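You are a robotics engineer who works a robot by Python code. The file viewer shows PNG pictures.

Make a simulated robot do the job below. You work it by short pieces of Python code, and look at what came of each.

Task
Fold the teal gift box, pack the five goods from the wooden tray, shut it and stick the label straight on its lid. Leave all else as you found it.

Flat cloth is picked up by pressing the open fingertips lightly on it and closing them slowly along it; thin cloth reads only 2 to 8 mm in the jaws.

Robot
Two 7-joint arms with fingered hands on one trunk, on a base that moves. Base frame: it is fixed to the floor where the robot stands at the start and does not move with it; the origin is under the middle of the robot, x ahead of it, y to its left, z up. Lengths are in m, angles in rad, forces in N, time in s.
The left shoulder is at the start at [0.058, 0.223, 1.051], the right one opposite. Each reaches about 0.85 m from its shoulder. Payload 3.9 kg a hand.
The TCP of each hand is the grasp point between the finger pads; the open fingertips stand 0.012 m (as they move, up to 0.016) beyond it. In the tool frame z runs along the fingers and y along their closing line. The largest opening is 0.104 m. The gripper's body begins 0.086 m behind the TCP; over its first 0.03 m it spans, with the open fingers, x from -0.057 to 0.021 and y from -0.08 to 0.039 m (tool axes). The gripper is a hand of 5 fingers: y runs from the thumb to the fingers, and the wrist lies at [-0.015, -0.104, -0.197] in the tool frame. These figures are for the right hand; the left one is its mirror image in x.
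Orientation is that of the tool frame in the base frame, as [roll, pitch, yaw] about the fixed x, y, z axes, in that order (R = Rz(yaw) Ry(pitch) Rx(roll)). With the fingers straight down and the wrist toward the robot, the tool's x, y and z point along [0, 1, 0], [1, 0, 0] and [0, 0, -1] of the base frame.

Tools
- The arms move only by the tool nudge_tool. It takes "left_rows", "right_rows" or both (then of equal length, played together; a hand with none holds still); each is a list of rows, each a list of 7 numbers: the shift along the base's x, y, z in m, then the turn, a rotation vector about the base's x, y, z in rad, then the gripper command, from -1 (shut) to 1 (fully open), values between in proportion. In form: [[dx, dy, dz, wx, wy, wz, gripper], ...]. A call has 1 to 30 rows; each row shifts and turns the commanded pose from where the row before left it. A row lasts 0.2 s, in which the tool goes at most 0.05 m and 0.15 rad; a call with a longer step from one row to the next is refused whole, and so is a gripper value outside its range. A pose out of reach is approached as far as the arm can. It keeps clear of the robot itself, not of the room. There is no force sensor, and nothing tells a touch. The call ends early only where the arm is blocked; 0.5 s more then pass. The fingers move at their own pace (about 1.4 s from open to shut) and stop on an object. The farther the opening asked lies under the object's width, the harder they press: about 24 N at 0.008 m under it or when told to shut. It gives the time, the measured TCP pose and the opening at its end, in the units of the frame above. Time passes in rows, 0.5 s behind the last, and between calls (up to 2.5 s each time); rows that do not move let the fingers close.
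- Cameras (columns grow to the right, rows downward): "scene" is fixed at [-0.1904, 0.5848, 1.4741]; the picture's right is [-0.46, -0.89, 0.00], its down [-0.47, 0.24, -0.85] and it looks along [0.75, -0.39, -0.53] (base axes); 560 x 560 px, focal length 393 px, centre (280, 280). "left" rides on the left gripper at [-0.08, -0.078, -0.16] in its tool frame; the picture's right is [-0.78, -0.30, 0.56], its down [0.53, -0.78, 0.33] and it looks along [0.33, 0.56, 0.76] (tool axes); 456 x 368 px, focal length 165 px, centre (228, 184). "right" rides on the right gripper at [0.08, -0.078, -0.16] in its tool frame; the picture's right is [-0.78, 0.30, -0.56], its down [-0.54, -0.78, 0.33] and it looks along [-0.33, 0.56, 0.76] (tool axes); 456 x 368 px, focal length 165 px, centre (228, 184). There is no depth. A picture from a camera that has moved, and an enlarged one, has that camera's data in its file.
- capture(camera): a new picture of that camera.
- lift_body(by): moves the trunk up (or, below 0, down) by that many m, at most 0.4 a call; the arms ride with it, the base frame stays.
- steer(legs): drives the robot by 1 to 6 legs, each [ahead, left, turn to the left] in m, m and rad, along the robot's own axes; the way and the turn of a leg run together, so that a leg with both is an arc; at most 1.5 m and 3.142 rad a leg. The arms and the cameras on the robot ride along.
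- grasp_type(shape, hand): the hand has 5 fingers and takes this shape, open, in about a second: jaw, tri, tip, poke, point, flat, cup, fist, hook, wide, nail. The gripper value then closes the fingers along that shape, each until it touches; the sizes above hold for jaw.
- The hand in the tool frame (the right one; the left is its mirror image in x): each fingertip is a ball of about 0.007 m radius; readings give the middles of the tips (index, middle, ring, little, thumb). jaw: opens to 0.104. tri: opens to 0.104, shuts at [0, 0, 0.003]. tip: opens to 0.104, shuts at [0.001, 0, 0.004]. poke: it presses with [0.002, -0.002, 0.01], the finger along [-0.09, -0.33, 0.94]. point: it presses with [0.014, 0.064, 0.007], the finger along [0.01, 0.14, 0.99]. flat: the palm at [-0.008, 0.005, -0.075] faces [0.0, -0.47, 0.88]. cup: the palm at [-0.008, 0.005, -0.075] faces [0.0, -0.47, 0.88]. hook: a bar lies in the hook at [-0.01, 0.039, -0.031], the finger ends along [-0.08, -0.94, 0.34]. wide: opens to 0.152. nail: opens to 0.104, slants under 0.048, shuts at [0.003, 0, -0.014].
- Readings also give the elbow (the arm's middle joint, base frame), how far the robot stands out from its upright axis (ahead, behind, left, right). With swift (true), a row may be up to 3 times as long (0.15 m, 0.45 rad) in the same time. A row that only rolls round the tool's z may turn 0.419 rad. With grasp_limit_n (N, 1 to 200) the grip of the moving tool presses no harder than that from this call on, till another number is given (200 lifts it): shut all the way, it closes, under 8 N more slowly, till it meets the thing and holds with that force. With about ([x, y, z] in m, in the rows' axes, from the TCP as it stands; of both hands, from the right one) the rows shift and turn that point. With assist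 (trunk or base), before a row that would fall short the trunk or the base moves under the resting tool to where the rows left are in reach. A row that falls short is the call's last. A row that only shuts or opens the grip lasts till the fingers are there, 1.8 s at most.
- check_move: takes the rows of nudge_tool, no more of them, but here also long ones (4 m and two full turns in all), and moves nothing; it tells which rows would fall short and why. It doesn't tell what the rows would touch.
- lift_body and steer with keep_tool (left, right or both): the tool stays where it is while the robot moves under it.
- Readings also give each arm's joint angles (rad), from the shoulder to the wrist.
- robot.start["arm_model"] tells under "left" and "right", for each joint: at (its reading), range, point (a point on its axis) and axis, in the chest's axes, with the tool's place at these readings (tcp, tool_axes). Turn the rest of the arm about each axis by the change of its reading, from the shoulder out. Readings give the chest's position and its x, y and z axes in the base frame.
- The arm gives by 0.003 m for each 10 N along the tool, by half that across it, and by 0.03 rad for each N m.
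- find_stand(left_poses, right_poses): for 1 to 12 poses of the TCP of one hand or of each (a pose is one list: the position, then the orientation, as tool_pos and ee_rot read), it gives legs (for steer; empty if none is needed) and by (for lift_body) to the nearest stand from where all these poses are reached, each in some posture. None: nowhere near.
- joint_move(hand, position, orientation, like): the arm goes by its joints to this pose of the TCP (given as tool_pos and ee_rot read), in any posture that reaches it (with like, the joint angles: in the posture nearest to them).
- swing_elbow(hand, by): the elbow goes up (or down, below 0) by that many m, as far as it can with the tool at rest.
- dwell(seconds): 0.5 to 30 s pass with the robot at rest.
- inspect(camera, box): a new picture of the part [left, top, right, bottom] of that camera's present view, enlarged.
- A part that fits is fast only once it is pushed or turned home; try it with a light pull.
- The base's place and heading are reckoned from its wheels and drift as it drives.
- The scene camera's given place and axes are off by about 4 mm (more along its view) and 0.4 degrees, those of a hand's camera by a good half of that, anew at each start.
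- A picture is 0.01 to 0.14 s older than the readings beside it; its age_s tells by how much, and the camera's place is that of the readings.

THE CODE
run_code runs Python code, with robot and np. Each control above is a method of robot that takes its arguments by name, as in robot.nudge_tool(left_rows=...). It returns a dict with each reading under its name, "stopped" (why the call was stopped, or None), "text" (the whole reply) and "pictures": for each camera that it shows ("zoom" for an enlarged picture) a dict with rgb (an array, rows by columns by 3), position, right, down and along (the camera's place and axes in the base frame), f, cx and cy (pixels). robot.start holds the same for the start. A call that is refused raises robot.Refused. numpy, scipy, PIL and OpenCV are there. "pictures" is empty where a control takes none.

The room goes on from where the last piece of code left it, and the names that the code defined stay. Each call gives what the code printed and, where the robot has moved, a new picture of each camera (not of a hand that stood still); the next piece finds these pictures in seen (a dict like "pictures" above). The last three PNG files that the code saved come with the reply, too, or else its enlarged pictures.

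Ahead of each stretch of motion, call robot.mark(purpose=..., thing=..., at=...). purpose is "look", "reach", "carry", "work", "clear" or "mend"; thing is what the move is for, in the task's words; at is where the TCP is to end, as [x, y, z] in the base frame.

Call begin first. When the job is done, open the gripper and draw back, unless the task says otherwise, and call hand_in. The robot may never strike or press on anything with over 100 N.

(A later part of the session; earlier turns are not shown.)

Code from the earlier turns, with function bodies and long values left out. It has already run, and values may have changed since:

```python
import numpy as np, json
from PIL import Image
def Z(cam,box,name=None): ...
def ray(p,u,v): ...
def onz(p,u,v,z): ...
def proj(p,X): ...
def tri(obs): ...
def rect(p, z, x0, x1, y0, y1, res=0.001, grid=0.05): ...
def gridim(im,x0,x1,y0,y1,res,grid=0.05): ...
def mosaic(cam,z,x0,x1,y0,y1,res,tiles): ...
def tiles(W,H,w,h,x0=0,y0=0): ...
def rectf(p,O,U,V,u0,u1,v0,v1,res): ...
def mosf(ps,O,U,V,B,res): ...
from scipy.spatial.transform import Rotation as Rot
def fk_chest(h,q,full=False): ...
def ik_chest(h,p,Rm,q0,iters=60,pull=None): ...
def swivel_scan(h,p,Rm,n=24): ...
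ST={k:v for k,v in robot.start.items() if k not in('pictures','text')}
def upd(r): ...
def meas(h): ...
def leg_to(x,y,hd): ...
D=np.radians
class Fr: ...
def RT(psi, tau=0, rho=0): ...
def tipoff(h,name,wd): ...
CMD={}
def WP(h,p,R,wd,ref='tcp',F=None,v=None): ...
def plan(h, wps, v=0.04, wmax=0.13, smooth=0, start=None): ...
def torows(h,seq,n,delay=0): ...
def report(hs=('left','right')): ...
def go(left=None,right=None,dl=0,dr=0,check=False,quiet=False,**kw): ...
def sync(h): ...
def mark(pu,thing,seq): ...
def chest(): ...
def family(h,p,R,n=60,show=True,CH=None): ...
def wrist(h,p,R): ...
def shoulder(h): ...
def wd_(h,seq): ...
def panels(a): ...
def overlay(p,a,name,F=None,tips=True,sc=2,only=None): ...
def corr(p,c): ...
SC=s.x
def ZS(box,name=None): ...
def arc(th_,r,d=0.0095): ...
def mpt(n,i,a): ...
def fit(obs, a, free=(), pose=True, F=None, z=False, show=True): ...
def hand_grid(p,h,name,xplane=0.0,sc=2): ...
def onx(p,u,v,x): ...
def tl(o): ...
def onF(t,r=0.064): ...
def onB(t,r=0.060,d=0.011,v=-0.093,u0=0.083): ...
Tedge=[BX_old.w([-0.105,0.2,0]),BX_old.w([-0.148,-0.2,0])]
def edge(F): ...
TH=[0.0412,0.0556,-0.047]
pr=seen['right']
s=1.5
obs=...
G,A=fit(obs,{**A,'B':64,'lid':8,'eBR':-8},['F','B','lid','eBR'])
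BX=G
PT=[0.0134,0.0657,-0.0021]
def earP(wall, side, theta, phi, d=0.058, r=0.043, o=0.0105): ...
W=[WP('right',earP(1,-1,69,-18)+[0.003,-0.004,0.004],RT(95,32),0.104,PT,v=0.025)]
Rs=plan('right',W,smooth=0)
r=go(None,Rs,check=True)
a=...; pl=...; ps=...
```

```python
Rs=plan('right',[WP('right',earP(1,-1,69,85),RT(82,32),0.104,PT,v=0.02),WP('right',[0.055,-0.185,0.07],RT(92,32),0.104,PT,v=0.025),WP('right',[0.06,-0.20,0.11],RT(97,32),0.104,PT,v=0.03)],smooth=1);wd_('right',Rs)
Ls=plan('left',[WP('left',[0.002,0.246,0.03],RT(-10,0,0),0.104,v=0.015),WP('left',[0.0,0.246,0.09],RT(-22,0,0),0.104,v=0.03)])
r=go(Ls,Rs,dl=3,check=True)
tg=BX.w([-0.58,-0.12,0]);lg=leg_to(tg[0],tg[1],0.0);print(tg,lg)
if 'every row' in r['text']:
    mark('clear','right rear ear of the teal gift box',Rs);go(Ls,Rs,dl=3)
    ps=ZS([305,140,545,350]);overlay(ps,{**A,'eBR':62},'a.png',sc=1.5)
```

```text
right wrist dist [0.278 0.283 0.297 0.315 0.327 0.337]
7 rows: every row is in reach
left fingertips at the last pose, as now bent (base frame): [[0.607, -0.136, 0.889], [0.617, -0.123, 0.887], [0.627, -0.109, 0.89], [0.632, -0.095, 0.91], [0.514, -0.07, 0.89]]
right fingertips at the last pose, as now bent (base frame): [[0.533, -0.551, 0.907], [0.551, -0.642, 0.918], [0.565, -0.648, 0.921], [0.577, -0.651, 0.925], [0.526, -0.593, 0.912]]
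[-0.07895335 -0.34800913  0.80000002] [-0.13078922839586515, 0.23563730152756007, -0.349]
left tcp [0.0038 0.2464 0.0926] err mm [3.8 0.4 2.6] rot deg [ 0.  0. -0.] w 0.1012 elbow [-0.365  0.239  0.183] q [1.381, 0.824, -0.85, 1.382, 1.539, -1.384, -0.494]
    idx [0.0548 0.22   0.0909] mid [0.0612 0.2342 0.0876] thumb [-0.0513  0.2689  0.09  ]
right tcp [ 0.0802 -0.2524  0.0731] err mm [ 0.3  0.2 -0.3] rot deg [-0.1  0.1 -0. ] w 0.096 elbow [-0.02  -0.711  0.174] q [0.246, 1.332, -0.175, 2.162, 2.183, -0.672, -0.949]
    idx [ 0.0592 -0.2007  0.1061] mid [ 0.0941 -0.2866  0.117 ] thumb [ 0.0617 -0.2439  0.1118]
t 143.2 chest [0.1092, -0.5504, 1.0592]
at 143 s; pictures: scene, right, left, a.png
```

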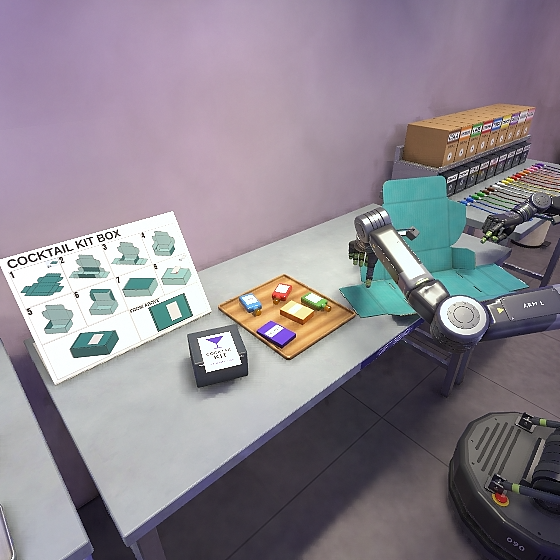

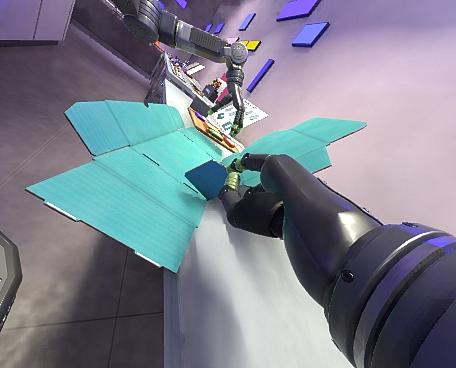

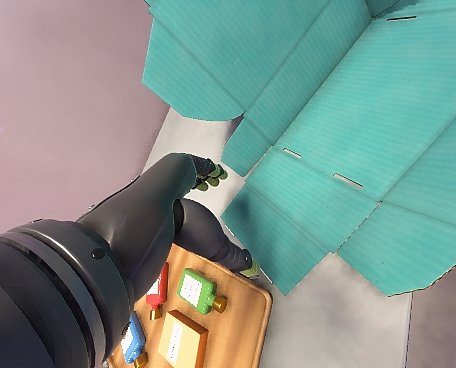

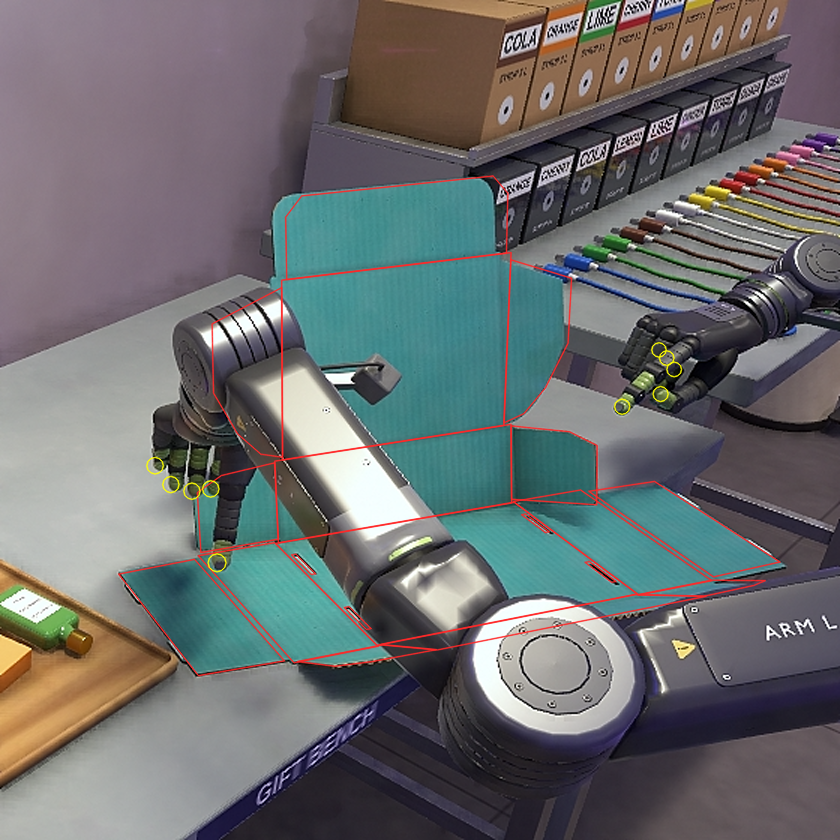

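```python
def drive(legs,**kw):
    b0=np.array(ST['robot x, y, heading']);m0={h:meas(h) for h in('left','right')}
    r=upd(robot.steer(legs=legs,**kw));b1=np.array(ST['robot x, y, heading'])
    for h in('left','right'): sync(h)
    print('base',b1);return r
robot.mark(purpose='reach',thing='front wall and right side of the teal gift box',at=[float(x) for x in BX.w([-0.17,-0.2,0.08])])
r=drive([lg]);report()
ps=ZS([305,140,545,350]);overlay(ps,{**A,'eBR':60,'B':66},'a.png',sc=1.5)
pl=Z('left',[0,0,456,368]);overlay(pl,{**A,'eBR':60,'B':66},'b.png')
pr=Z('right',[0,0,456,368]);overlay(pr,{**A,'eBR':60,'B':66},'c.png')
```

```text
base [-0.0758 -0.342  -0.001 ]
left tcp [-0.0391  0.2618  0.0912] err mm [0. 0. 0.] rot deg [0. 0. 0.] w 0.1012 elbow [-0.388  0.383  0.182] q [1.379, 0.824, -0.85, 1.382, 1.539, -1.384, -0.494]
    idx [-0.0004  0.2194  0.0895] mid [0.0105 0.2305 0.0862] thumb [-0.083   0.3021  0.0886]
right tcp [-0.1388 -0.2322  0.0726] err mm [0. 0. 0.] rot deg [0. 0. 0.] w 0.096 elbow [-0.391 -0.628  0.171] q [0.255, 1.326, -0.18, 2.159, 2.185, -0.684, -0.949]
    idx [-0.141  -0.1764  0.1056] mid [-0.1373 -0.2691  0.1165] thumb [-0.1533 -0.218   0.1113]
t 145.5 chest [-0.0564, -0.3426, 1.0583]
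at 146 s; pictures: scene, right, left, a.png, b.png, c.png
```

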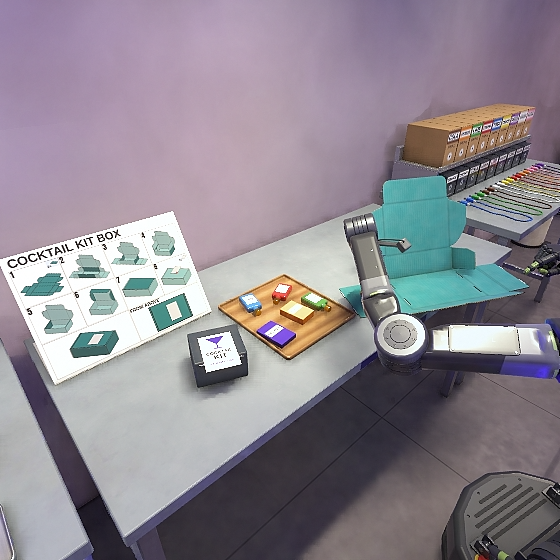

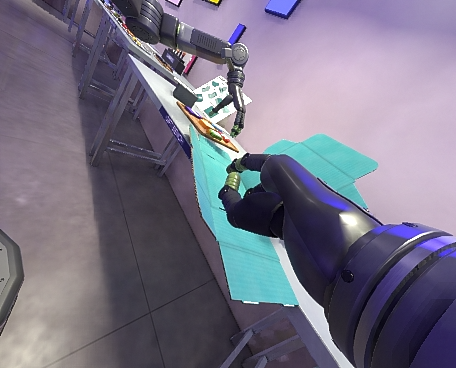

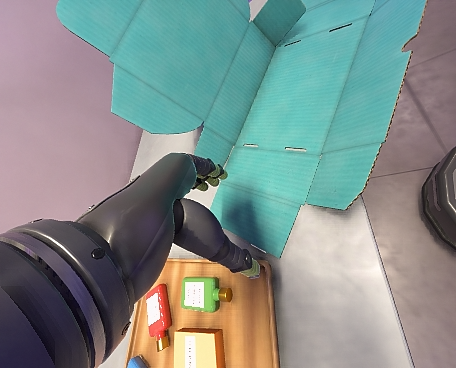

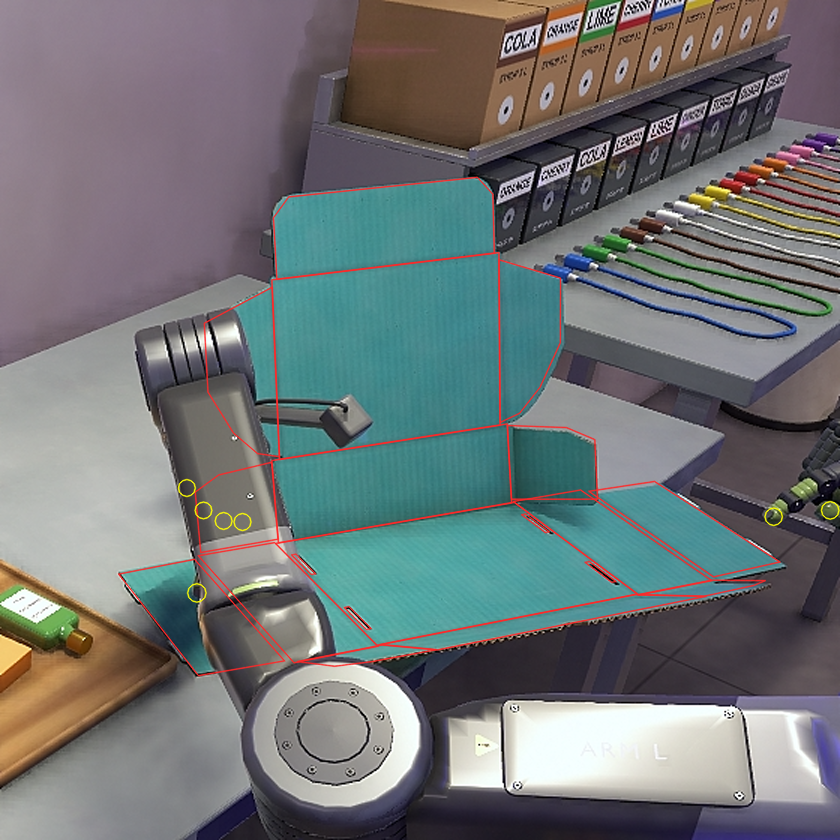

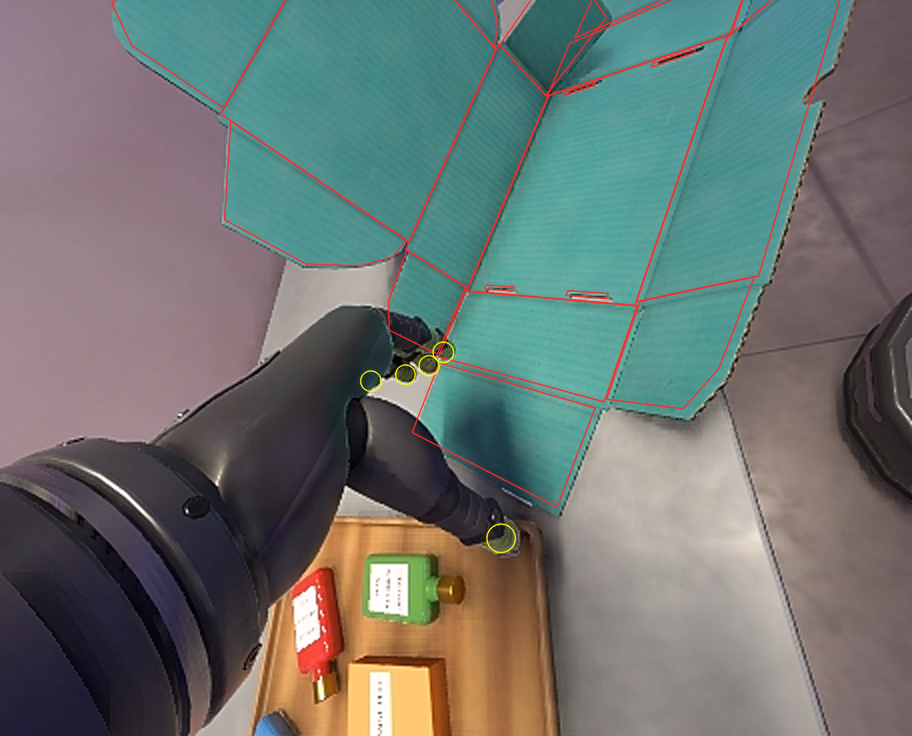

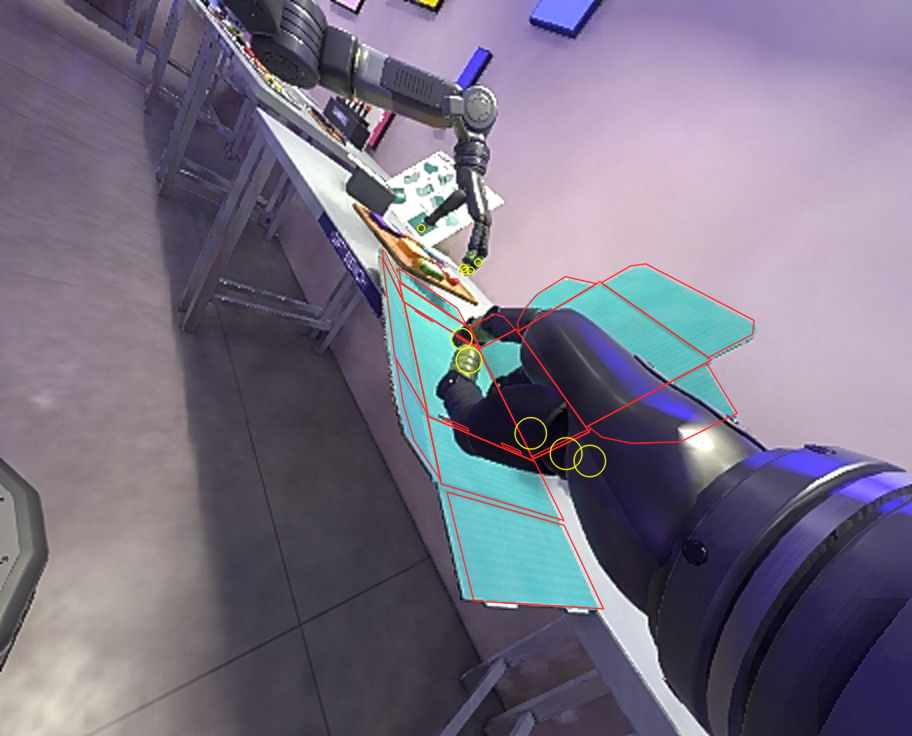

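```python
pl2=Z('left',[228,0,456,184]);pl3=Z('left',[200,110,400,272]);pr2=Z('right',[180,180,340,310])
A.update(eBR=60,B=66)
overlay(pl2,A,'a.png');overlay(pl3,A,'b.png');overlay(pr2,A,'c.png')
```

```text
at 146 s; pictures: a.png, b.png, c.png
```

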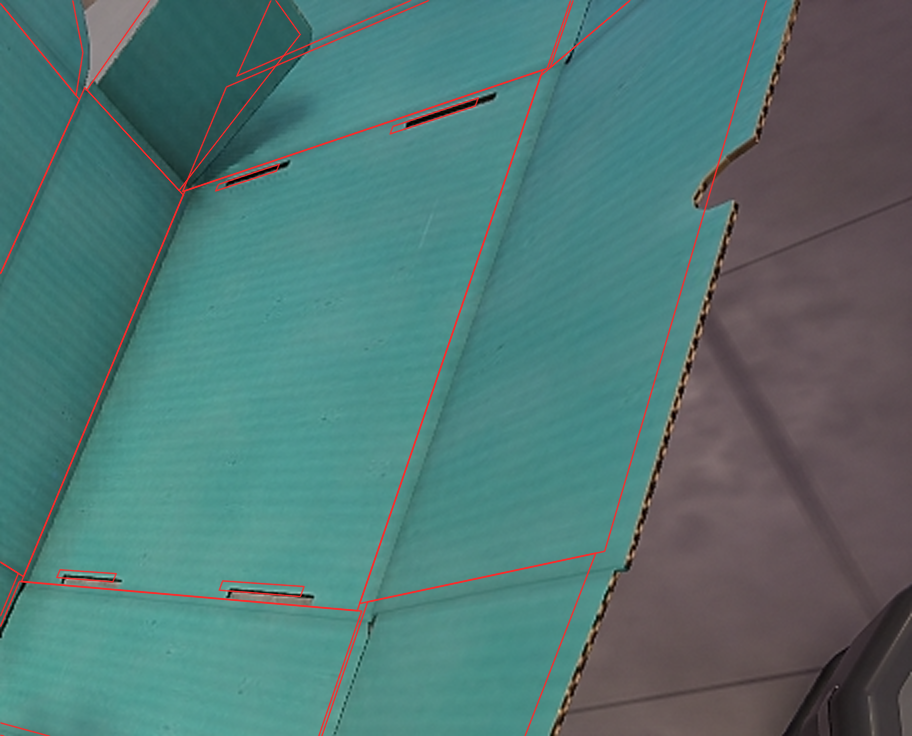

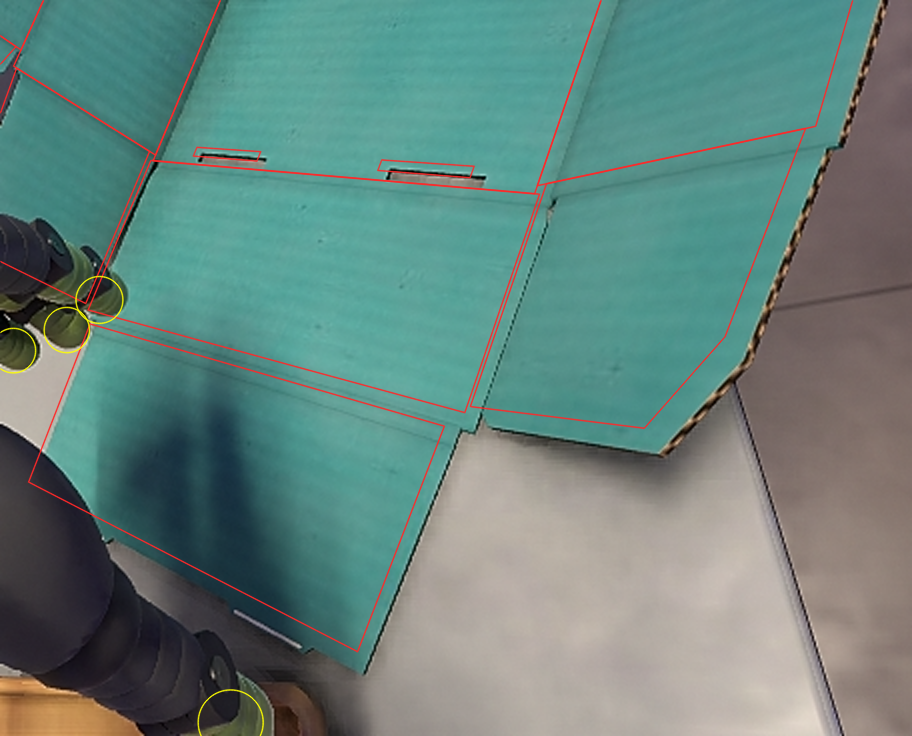

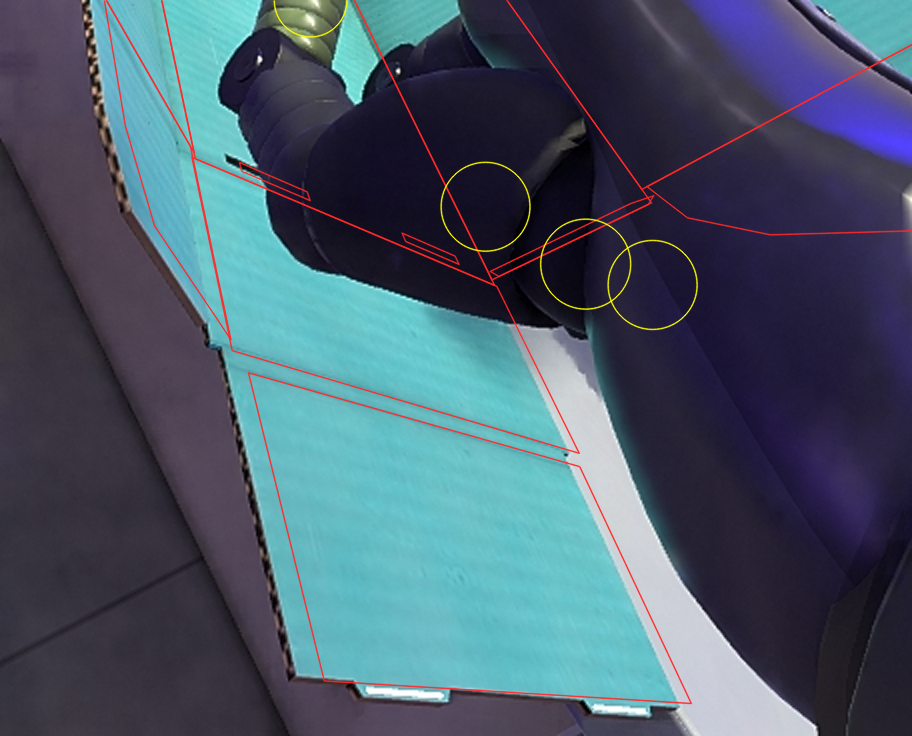

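```python
def O2(p,n,i,u,v,s=2): return (p,n,i,u/s,v/s)
obs=[O2(pl2,'slotR1','c',257,174),O2(pl2,'slotR0','c',450,111),O2(pl2,'slotL1','c',92,581),O2(pl2,'slotL0','c',270,597),O2(pl2,'F',2,625,568),O2(pl3,'IL',1,363,673),O2(pl3,'eFL',2,660,453),O2(pl3,'SL',1,474,432),
 O2(pr2,'IR',1,296,677),O2(pr2,'IR',2,678,704),O2(pr2,'SR',1,209,344),O2(pr2,'eFR',2,127,206)]
G,A=fit(obs,A,['F'],z=True)
def rereg(Fo,Fn):
    # move the scene correction and fixed points along with the drift
    global SC,Tedge
    R=Fn.R@Fo.R.T;p=np.array(robot.start['pictures']['scene']['position'])
    pos=Fn.O+R@(p+SC[:3]-Fo.O);SC=np.r_[pos-p,Rot.from_matrix(R@Rot.from_rotvec(SC[3:]).as_matrix()).as_rotvec()]
    Tedge=[Fn.O+R@(t-Fo.O) for t in Tedge]
G.O[2]=BX.O[2];rereg(BX,G);BX=G
print(edge(BX),BX.b(shoulder('left')),BX.b(shoulder('right')))
from scipy.optimize import minimize
def simroll(th0,ph0,mu,path,kw=0.45):
    ke=0.28*kw;x=np.array([D(th0),D(ph0)]);x0=x.copy()
    C=[(0.054,0.071),(0.078,0.059),(0.078,0.004),(0.0,0.0745)]
    def pts(x):
        t,f=x;return np.array([[0.083+r*np.cos(t)-d*np.sin(f)*np.sin(t),0.126+d*np.cos(f)+0.0015,r*np.sin(t)+d*np.sin(f)*np.cos(t)] for d,r in C[:3]])
    def geo(S,I):
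        S=D(S);I=D(I);e=lambda a:np.array([np.cos(a),np.sin(a)]);h=np.array([0.129,0]);h1=h+0.0775*e(S);h2=h1+0.006*e(S+I/2)
        return h,e(S),h1,e(S+I/2),h2,e(S+I)
    def gaps(x,S,I):
        h,e0,h1,e1,h2,e2=geo(S,I);P=pts(x);q=P[:,1:];n=lambda e:np.array([-e[1],e[0]])
        g=np.stack([(q-h)@n(e0),(q-h1)@n(e1),(q-h2)@n(e2)]);loc=np.stack([np.stack([P[:,0],(q-hh)@ee],-1) for hh,ee in((h,e0),(h1,e1),(h2,e2))])
        return g,loc
    K=3e4;prev=path[0];Nn=np.zeros((3,3));out=[]
    for S,I in path:
        _,l0=gaps(x,*prev)
        for it in range(4):
            def E(y):
                g,l=gaps(y,S,I);sl=np.sqrt(((l-l0)**2).sum(-1)+1e-10)
                return 1e3*(0.5*kw*(y[0]-x0[0])**2+0.5*ke*(y[1]-x0[1])**2+0.5*K*(np.minimum(g,0)**2).sum()+mu*(Nn*sl).sum())
            y=minimize(E,x,method='Nelder-Mead',options=dict(xatol=1e-5,fatol=1e-6,initial_simplex=x+np.array([[0,0],[.01,0],[0,.01]]))).x
            Nn=0.5*Nn+0.5*K*np.maximum(-gaps(y,S,I)[0],0)
        x=y;prev=(S,I);out.append((S,I,*np.degrees(x),Nn.sum()))
    return np.array(out)
def lin(*w):
    o=[]
    for a,b in zip(w,w[1:]):
        n=int(max(abs(b[0]-a[0]),abs(b[1]-a[1]))/2);o+=[tuple(np.array(a)+(np.array(b)-a)*k/n) for k in range(n)]
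    return o+[w[-1]]
for mu in(0.3,0.55):
  for nm,pth in(('normal',lin((30,0),(90,0),(90,170))),('L',lin((30,0),(68,70),(90,95),(90,170)))):
    o=simroll(65,60,mu,pth);print(mu,nm,'max phi %.0f maxN %.1f'%(o[:,3].max(),o[:,4].max()),[tuple(np.round(r).astype(int)) for r in o[len(o)//3::9]],np.round(o[-1]))
```

```text
shift [-0.0059  0.0019 -0.0003] turn -0.48 heading -11.54 {'F': np.float64(31.2)} res mm [ 0.4  1.2 -0.8  1.8  0.1 -1.1 -0.2 -1.2  0.4 -1.1  0.7 -2.5  0.4 -1.8
  0.4 -2.5 -0.8 -2.4 -1.4 -1.9 -0.1 -2.1 -0.6  0.5]
(np.float64(-0.06077670145277448), np.float64(-0.46893105407263175)) [-0.55902193  0.11145635  0.25192158] [-0.47065238 -0.32580399  0.25278825]
0.3 normal max phi 108 maxN 13.1 [(np.int64(90), np.int64(16), np.int64(63), np.int64(91), np.int64(1)), (np.int64(90), np.int64(34), np.int64(63), np.int64(93), np.int64(2)), (np.int64(90), np.int64(52), np.int64(65), np.int64(97), np.int64(3)), (np.int64(90), np.int64(70), np.int64(67), np.int64(102), np.int64(6)), (np.int64(90), np.int64(88), np.int64(73), np.int64(108), np.int64(13)), (np.int64(90), np.int64(106), np.int64(77), np.int64(94), np.int64(10)), (np.int64(90), np.int64(124), np.int64(78), np.int64(94), np.int64(12)), (np.int64(90), np.int64(142), np.int64(79), np.int64(94), np.int64(10)), (np.int64(90), np.int64(160), np.int64(81), np.int64(95), np.int64(8))] [ 90. 170.  81.  94.   6.]
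0.3 L max phi 111 maxN 11.9 [(np.int64(60), np.int64(56), np.int64(62), np.int64(73), np.int64(0)), (np.int64(72), np.int64(74), np.int64(65), np.int64(80), np.int64(1)), (np.int64(88), np.int64(93), np.int64(75), np.int64(109), np.int64(12)), (np.int64(90), np.int64(111), np.int64(77), np.int64(94), np.int64(11)), (np.int64(90), np.int64(129), np.int64(79), np.int64(94), np.int64(12)), (np.int64(90), np.int64(148), np.int64(80), np.int64(94), np.int64(10)), (np.int64(90), np.int64(166), np.int64(81), np.int64(95), np.int64(7))] [ 90. 170.  81.  94.   6.]
0.55 normal max phi 111 maxN 909.6 [(np.int64(90), np.int64(16), np.int64(61), np.int64(91), np.int64(1)), (np.int64(90), np.int64(34), np.int64(61), np.int64(94), np.int64(2)), (np.int64(90), np.int64(52), np.int64(62), np.int64(98), np.int64(5)), (np.int64(90), np.int64(70), np.int64(64), np.int64(103), np.int64(22)), (np.int64(90), np.int64(88), np.int64(64), np.int64(105), np.int64(237)), (np.int64(90), np.int64(106), np.int64(65), np.int64(107), np.int64(529)), (np.int64(90), np.int64(124), np.int64(66), np.int64(111), np.int64(868)), (np.int64(90), np.int64(142), np.int64(73), np.int64(95), np.int64(240)), (np.int64(90), np.int64(160), np.int64(74), np.int64(95), np.int64(215))] [ 90. 170.  75.  94. 205.]
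0.55 L max phi 117 maxN 983.8 [(np.int64(60), np.int64(56), np.int64(61), np.int64(72), np.int64(1)), (np.int64(72), np.int64(74), np.int64(64), np.int64(81), np.int64(1)), (np.int64(88), np.int64(93), np.int64(67), np.int64(108), np.int64(188)), (np.int64(90), np.int64(111), np.int64(69), np.int64(113), np.int64(584)), (np.int64(90), np.int64(129), np.int64(74), np.int64(106), np.int64(622)), (np.int64(90), np.int64(148), np.int64(79), np.int64(95), np.int64(51)), (np.int64(90), np.int64(166), np.int64(79), np.int64(95), np.int64(74))] [ 90. 170.  79.  94.  74.]
at 146 s; pictures: none, as the robot has not moved
```

```python
robot.mark(purpose='reach',thing='front wall of the teal gift box',at=[float(x) for x in BX.w([-0.13,-0.07,0.04])])
r=upd(robot.grasp_type(shape='jaw',hand='right'));CMD['right'][2]=0.104
def onFo(t,r=0.062,d=0.0105,v=-0.08):
    t=D(t);return np.array([-0.083-r*np.cos(t)-d*np.sin(t),v,0.003+r*np.sin(t)-d*np.cos(t)])
Ls=plan('left',[WP('left',[0.005,0.10,0.06],RT(-70,0),0.104),WP('left',[0.008,0.060,0.028],RT(-80,0),0.104,v=0.025),WP('left',[0.008,0.060,0.006],RT(-80,0),0.104,v=0.007)],smooth=0)
Rs=plan('right',[WP('right',[-0.19,-0.20,0.04],RT(62,40),0.07,'thumb',v=0.03),WP('right',[-0.178,-0.10,0.018],RT(44,50),0.05,'thumb',v=0.03),WP('right',onFo(22),RT(40,50),0.05,'thumb',v=0.015)],smooth=1)
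wd_('left',Ls);wd_('right',Rs)
r=go(Ls,Rs,check=True)
if 'every row' in r['text']:
    go(Ls,Rs)
    pl=Z('left',[0,0,456,368]);overlay(pl,A,'b.png')
    pr=Z('right',[60,100,340,326]);overlay(pr,A,'c.png')
```

```text
left wrist dist [0.515 0.522 0.532 0.544 0.554 0.561 0.567 0.567 0.568 0.568]
right wrist dist [0.298 0.264 0.238 0.227 0.228 0.237 0.248 0.257 0.267]
10 rows: right hand would fall short: row 4, 5 (row 4: joint 4 at its end (1 is at the shoulder); short by 0.022 m and 0.087 rad; another posture of the arm reaches the last pose; with assist the robot looks for a place from which the rows are in reach)
left fingertips at the last pose, as now bent (base frame): [[0.52, -0.34, 0.805], [0.536, -0.34, 0.802], [0.554, -0.342, 0.806], [0.569, -0.34, 0.826], [0.529, -0.222, 0.805]]
right fingertips at the last pose, as now bent (base frame): [[0.399, -0.356, 0.886], [0.407, -0.371, 0.884], [0.41, -0.387, 0.881], [0.406, -0.41, 0.89], [0.336, -0.396, 0.798]]
at 147 s; pictures: scene
```

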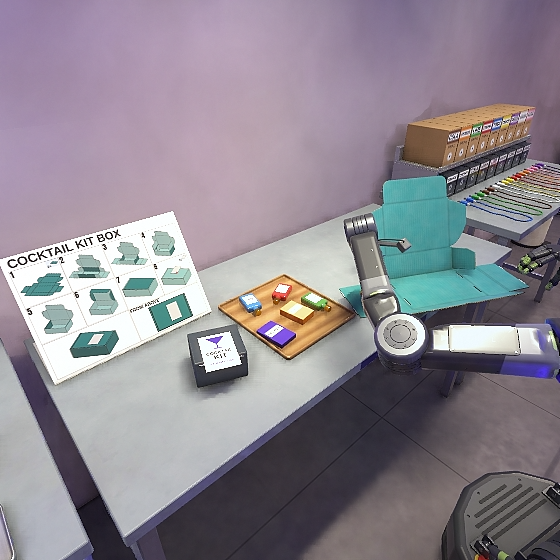

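```python
import inspect as _i
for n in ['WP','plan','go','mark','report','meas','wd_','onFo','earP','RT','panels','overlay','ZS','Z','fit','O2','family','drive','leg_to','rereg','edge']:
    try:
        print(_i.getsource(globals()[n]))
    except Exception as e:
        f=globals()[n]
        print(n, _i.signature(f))
print(A, CMD)
p=ZS([305,140,545,350],'s_now')
```

```text
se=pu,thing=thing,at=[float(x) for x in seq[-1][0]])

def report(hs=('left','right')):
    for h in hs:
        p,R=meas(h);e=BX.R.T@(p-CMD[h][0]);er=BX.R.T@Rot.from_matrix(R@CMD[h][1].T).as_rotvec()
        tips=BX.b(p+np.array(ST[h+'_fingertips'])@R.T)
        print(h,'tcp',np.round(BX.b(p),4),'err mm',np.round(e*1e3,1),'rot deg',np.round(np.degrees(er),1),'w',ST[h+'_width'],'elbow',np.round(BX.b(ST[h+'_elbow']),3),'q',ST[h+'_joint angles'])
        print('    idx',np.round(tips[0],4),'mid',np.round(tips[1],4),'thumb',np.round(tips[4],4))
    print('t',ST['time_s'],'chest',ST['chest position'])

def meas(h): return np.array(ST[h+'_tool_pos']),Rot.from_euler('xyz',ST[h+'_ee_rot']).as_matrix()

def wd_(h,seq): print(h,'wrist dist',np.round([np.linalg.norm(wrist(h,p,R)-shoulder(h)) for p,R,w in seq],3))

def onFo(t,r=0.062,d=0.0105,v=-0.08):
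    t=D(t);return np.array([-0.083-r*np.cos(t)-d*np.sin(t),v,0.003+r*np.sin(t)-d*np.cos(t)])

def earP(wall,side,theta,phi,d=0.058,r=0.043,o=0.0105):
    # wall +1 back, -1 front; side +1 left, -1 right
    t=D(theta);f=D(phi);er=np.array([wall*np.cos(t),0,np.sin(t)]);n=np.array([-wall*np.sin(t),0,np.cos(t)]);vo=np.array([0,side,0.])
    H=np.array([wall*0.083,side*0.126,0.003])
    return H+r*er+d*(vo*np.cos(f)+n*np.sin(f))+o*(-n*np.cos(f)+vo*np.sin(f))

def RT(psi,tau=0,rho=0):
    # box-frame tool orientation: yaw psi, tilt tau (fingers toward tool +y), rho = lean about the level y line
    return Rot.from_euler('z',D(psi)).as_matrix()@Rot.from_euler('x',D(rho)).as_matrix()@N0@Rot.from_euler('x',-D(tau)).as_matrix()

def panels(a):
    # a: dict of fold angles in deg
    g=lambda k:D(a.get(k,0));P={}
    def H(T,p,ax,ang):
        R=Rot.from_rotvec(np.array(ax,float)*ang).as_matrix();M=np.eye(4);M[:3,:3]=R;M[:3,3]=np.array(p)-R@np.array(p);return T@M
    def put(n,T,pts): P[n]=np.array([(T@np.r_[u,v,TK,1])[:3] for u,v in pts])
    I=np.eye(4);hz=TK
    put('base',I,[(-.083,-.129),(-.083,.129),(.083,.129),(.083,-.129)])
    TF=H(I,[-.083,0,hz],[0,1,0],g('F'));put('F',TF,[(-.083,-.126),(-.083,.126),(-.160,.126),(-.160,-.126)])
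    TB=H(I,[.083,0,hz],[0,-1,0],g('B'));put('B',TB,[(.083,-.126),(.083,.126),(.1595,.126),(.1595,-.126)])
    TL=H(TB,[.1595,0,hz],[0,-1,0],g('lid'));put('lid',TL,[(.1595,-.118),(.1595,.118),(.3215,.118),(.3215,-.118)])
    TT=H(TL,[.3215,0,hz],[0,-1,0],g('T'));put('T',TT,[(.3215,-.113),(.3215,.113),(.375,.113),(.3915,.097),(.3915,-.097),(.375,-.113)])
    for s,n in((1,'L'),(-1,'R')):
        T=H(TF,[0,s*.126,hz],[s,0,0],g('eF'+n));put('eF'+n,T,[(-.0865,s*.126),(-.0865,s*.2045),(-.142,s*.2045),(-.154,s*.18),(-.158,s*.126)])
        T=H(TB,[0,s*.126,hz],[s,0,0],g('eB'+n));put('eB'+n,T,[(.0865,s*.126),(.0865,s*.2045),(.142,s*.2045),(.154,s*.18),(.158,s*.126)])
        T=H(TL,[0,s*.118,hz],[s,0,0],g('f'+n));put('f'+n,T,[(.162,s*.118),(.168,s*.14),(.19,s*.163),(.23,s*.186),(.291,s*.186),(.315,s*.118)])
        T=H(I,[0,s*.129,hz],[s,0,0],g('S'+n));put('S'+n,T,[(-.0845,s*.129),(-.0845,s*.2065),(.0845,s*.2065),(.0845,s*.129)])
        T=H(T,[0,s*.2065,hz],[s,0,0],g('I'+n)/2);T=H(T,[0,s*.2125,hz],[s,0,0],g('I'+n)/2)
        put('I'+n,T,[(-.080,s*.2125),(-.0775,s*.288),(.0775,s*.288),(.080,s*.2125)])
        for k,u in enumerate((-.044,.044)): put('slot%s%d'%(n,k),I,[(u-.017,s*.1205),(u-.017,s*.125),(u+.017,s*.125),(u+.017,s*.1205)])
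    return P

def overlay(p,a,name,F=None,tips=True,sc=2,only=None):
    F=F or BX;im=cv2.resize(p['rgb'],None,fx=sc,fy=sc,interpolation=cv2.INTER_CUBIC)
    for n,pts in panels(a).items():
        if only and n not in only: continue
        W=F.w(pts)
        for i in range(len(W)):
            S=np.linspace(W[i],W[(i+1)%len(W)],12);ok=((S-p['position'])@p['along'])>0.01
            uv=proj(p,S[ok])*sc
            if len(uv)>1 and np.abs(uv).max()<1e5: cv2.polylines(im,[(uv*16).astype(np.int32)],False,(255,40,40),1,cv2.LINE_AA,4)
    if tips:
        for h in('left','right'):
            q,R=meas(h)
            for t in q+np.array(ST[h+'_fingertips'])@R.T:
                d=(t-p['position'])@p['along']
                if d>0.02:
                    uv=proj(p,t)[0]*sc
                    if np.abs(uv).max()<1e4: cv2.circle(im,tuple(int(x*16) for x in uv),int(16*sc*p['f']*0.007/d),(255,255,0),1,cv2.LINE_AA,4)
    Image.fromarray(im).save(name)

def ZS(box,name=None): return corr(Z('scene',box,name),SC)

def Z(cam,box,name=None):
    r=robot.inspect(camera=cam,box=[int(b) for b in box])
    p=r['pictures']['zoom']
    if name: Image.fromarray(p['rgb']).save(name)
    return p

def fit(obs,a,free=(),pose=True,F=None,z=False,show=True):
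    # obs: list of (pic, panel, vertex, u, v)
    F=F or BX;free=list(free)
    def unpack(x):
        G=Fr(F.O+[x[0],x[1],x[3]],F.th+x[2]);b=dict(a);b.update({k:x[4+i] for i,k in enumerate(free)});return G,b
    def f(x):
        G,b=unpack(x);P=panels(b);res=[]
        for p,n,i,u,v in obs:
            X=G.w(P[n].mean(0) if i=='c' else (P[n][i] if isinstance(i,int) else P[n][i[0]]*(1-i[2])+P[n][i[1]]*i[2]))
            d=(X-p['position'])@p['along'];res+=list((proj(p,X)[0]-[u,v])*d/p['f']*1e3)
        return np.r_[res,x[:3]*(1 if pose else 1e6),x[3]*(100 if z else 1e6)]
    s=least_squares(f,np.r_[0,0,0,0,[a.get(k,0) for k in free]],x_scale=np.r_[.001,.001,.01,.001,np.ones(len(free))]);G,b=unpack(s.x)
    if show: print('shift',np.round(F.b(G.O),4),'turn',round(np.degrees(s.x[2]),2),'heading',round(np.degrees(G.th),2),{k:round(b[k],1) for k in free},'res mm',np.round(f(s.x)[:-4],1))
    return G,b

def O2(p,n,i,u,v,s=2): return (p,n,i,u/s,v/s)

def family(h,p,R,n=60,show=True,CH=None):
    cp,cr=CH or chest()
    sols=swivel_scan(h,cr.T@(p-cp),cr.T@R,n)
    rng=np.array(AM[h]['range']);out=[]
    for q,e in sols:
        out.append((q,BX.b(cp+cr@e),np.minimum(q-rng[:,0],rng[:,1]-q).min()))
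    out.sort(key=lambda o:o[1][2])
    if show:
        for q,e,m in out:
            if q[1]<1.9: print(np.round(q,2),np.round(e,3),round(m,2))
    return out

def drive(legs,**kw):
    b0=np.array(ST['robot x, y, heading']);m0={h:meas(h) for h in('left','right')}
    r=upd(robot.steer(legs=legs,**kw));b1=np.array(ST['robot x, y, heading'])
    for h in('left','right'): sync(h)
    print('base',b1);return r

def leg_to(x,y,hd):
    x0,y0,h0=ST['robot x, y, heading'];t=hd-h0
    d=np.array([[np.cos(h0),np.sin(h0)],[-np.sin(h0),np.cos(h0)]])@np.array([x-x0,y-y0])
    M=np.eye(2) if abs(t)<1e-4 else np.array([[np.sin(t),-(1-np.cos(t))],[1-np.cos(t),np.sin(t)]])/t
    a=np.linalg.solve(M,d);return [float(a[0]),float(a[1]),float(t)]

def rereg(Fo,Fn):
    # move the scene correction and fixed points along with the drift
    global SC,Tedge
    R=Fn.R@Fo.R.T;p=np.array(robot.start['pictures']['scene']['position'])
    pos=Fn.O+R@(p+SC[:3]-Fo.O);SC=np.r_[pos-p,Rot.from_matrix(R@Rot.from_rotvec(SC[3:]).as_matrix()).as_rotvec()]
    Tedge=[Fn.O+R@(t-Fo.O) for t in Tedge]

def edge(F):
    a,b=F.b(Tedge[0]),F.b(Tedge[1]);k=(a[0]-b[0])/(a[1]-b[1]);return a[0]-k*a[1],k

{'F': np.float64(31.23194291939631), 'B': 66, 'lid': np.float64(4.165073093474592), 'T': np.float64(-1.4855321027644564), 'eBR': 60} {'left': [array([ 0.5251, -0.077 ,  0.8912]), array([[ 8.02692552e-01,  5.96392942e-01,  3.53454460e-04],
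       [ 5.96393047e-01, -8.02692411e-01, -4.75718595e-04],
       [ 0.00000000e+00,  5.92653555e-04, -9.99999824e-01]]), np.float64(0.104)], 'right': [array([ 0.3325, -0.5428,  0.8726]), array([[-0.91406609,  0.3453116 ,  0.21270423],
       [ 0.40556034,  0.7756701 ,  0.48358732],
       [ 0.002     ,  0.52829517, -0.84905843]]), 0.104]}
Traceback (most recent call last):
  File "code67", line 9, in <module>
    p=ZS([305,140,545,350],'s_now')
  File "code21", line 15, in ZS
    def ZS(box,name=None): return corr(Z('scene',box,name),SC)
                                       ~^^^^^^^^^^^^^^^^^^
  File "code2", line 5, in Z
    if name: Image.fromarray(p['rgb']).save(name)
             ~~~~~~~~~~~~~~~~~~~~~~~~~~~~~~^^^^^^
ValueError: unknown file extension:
at 147 s; pictures: 332_zoom.png
```

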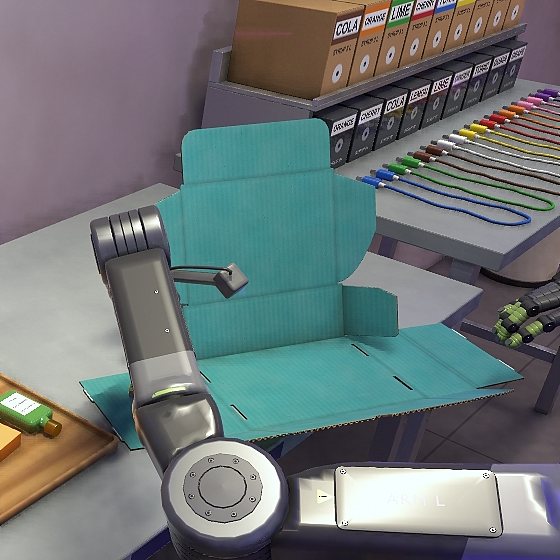

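```python
report()
print(BX.O,np.degrees(BX.th))
r=robot.capture(camera='scene');Image.fromarray(r['pictures']['scene']['rgb']).resize((1120,1120),Image.BICUBIC).save('sc.png')
r=robot.capture(camera='right');overlay(r['pictures']['right'],A,'rr.png')
r=robot.capture(camera='left');overlay(r['pictures']['left'],A,'ll.png')
```

```text
left tcp [-0.0352  0.2593  0.0911] err mm [ 0.3 -0.4 -0.1] rot deg [0. 0. 0.] w 0.1012 elbow [-0.385  0.378  0.182] q [1.379, 0.824, -0.85, 1.382, 1.539, -1.384, -0.494]
    idx [0.0039 0.2172 0.0894] mid [0.0147 0.2283 0.0861] thumb [-0.0794  0.2991  0.0885]
right tcp [-0.1308 -0.2356  0.0723] err mm [ 0.2 -0.4 -0.3] rot deg [0.  0.1 0.1] w 0.0946 elbow [-0.379 -0.636  0.173] q [0.255, 1.325, -0.18, 2.157, 2.185, -0.684, -0.951]
    idx [-0.1252 -0.1851  0.1002] mid [-0.1096 -0.1899  0.098 ] thumb [-0.1434 -0.2783  0.0412]
t 146.4 chest [-0.0562, -0.343, 1.0583]
[ 0.50791989 -0.33847893  0.80000002] -11.536942706779165
at 147 s; pictures: sc.png, rr.png, ll.png
```

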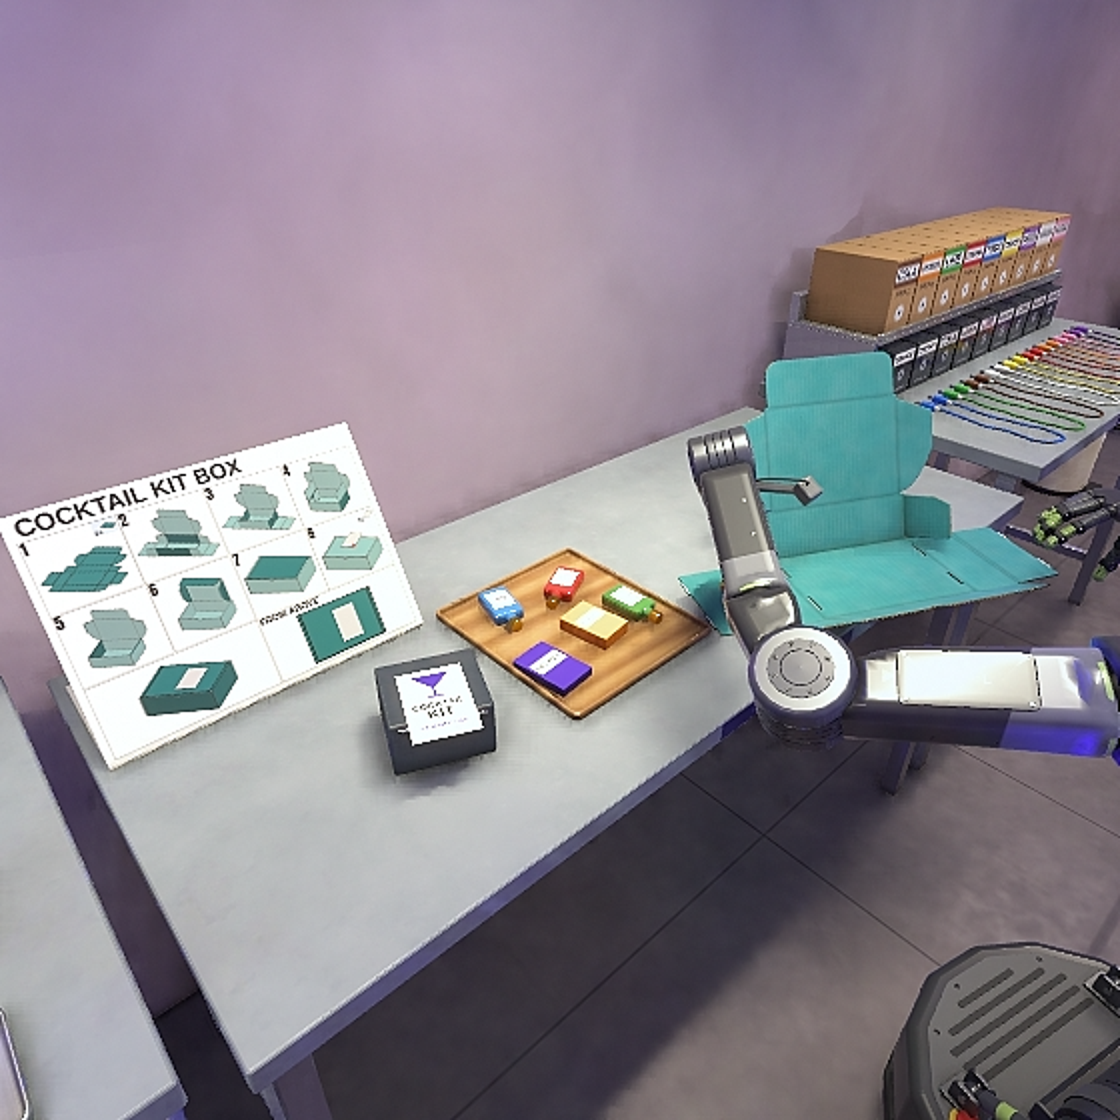

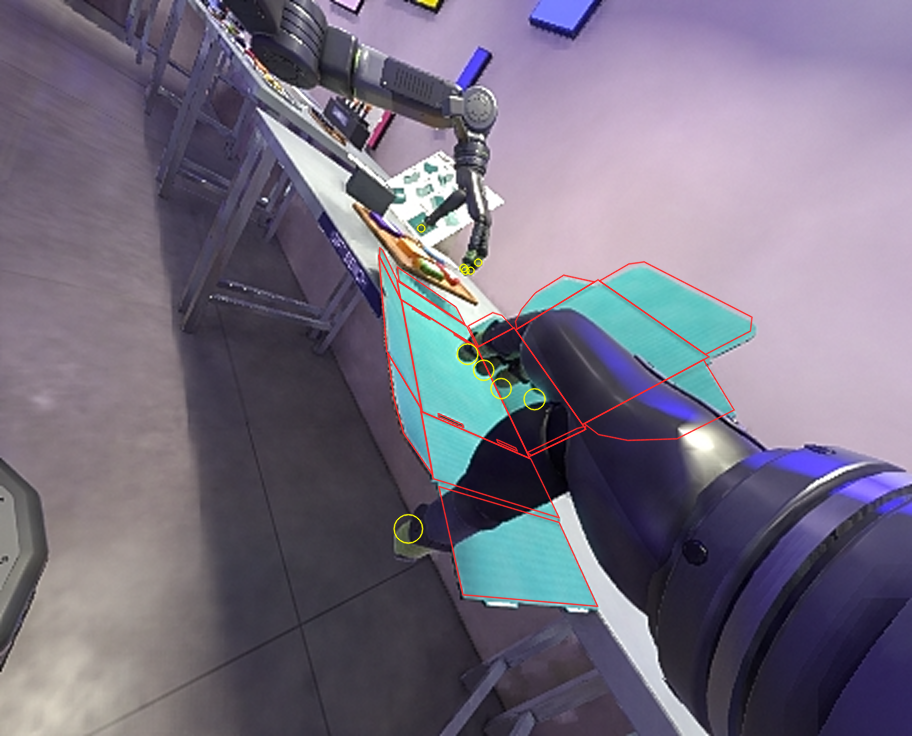

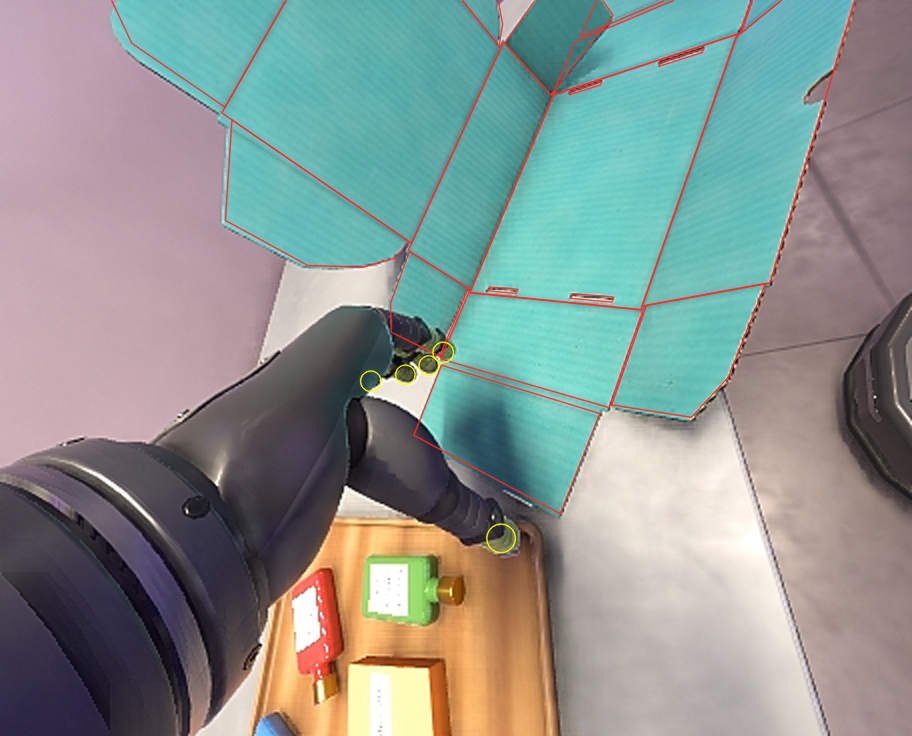

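```python
L=plan('left',[WP('left',[0.005,0.10,0.06],RT(-70,0),0.104),WP('left',[0.008,0.060,0.028],RT(-80,0),0.104),WP('left',[0.008,0.060,0.006],RT(-80,0),0.104,v=0.008)],smooth=1)
for mid in [(([-0.165,-0.21,0.022],66,40),([-0.16,-0.12,0.012],50,47)),
            (([-0.17,-0.20,0.02],66,38),([-0.165,-0.12,0.012],52,45))]:
    Rr=plan('right',[WP('right',mid[0][0],RT(*mid[0][1:]),0.06,'thumb'),WP('right',mid[1][0],RT(*mid[1][1:]),0.05,'thumb'),WP('right',onFo(22),RT(44,48),0.05,'thumb',v=0.02)],v=0.03,smooth=1)
    wd_('right',Rr)
    for p,R,w in Rr: print(np.round(BX.b(p+R@tipoff('right','thumb',w)),3),np.round(BX.b(p+R@tipoff('right','index',w)),3),np.round(BX.b(p+R@tipoff('right','ring',w)),3))
    go(L,Rr,check=True)
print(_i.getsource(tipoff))
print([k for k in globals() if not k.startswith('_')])
```

```text
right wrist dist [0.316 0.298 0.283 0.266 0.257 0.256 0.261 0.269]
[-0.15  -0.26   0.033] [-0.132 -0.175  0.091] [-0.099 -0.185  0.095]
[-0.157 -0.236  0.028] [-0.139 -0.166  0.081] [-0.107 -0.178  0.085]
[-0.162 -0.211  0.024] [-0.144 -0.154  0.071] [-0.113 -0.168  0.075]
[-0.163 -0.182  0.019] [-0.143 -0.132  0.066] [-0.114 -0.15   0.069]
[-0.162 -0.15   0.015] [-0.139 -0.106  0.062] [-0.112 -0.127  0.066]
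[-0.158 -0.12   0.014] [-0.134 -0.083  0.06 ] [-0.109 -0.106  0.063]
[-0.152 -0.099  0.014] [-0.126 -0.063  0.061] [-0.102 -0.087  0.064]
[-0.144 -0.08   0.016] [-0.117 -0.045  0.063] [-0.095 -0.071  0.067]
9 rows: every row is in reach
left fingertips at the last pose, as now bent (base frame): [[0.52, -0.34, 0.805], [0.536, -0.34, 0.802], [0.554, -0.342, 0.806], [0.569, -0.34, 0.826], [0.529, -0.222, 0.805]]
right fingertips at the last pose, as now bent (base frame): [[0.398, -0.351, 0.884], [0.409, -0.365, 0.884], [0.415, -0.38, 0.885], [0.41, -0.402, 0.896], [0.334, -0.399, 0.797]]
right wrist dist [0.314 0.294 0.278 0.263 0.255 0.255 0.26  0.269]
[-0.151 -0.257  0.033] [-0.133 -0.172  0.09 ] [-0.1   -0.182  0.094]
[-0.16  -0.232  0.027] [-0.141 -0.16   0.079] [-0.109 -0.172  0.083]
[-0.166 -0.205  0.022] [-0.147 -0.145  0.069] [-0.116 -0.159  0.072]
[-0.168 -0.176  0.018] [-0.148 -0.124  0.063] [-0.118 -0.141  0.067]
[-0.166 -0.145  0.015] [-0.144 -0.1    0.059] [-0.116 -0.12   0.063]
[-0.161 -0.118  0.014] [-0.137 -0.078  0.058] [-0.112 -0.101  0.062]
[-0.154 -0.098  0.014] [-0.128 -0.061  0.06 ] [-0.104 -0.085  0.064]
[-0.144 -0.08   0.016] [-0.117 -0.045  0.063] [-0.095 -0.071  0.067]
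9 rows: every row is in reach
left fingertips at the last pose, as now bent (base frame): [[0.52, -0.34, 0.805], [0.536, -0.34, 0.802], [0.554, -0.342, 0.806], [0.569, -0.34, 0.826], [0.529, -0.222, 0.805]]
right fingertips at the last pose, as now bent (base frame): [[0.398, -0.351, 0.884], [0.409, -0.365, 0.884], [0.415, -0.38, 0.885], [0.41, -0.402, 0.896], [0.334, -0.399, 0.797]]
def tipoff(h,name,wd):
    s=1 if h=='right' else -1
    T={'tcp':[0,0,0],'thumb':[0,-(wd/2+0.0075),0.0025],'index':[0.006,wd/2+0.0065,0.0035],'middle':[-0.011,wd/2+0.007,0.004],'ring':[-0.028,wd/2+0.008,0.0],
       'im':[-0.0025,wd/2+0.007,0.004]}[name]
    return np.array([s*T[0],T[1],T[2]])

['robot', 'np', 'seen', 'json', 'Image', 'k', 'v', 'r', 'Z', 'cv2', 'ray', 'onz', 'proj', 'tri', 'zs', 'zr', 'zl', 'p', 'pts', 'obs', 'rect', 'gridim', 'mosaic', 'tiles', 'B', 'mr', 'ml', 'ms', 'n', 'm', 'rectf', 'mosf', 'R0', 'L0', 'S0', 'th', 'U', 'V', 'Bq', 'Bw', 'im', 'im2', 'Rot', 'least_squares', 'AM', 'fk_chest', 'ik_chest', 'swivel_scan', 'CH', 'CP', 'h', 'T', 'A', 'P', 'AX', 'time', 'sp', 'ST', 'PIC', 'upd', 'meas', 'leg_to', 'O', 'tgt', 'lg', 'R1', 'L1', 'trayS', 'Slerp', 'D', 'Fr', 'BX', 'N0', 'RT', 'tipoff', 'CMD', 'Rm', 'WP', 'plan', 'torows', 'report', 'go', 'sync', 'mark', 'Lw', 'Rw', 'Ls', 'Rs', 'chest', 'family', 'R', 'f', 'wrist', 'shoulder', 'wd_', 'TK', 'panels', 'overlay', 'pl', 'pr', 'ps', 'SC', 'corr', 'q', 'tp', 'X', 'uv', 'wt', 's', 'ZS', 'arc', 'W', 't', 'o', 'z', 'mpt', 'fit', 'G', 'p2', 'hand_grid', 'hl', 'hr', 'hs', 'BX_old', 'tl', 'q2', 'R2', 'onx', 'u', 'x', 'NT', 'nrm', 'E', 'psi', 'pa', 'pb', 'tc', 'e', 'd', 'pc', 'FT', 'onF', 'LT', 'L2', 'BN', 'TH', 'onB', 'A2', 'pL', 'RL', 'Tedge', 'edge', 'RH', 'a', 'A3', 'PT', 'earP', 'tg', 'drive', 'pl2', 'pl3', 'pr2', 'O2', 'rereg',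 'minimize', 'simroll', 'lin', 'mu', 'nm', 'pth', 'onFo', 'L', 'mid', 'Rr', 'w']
at 147 s; pictures: scene, right
```

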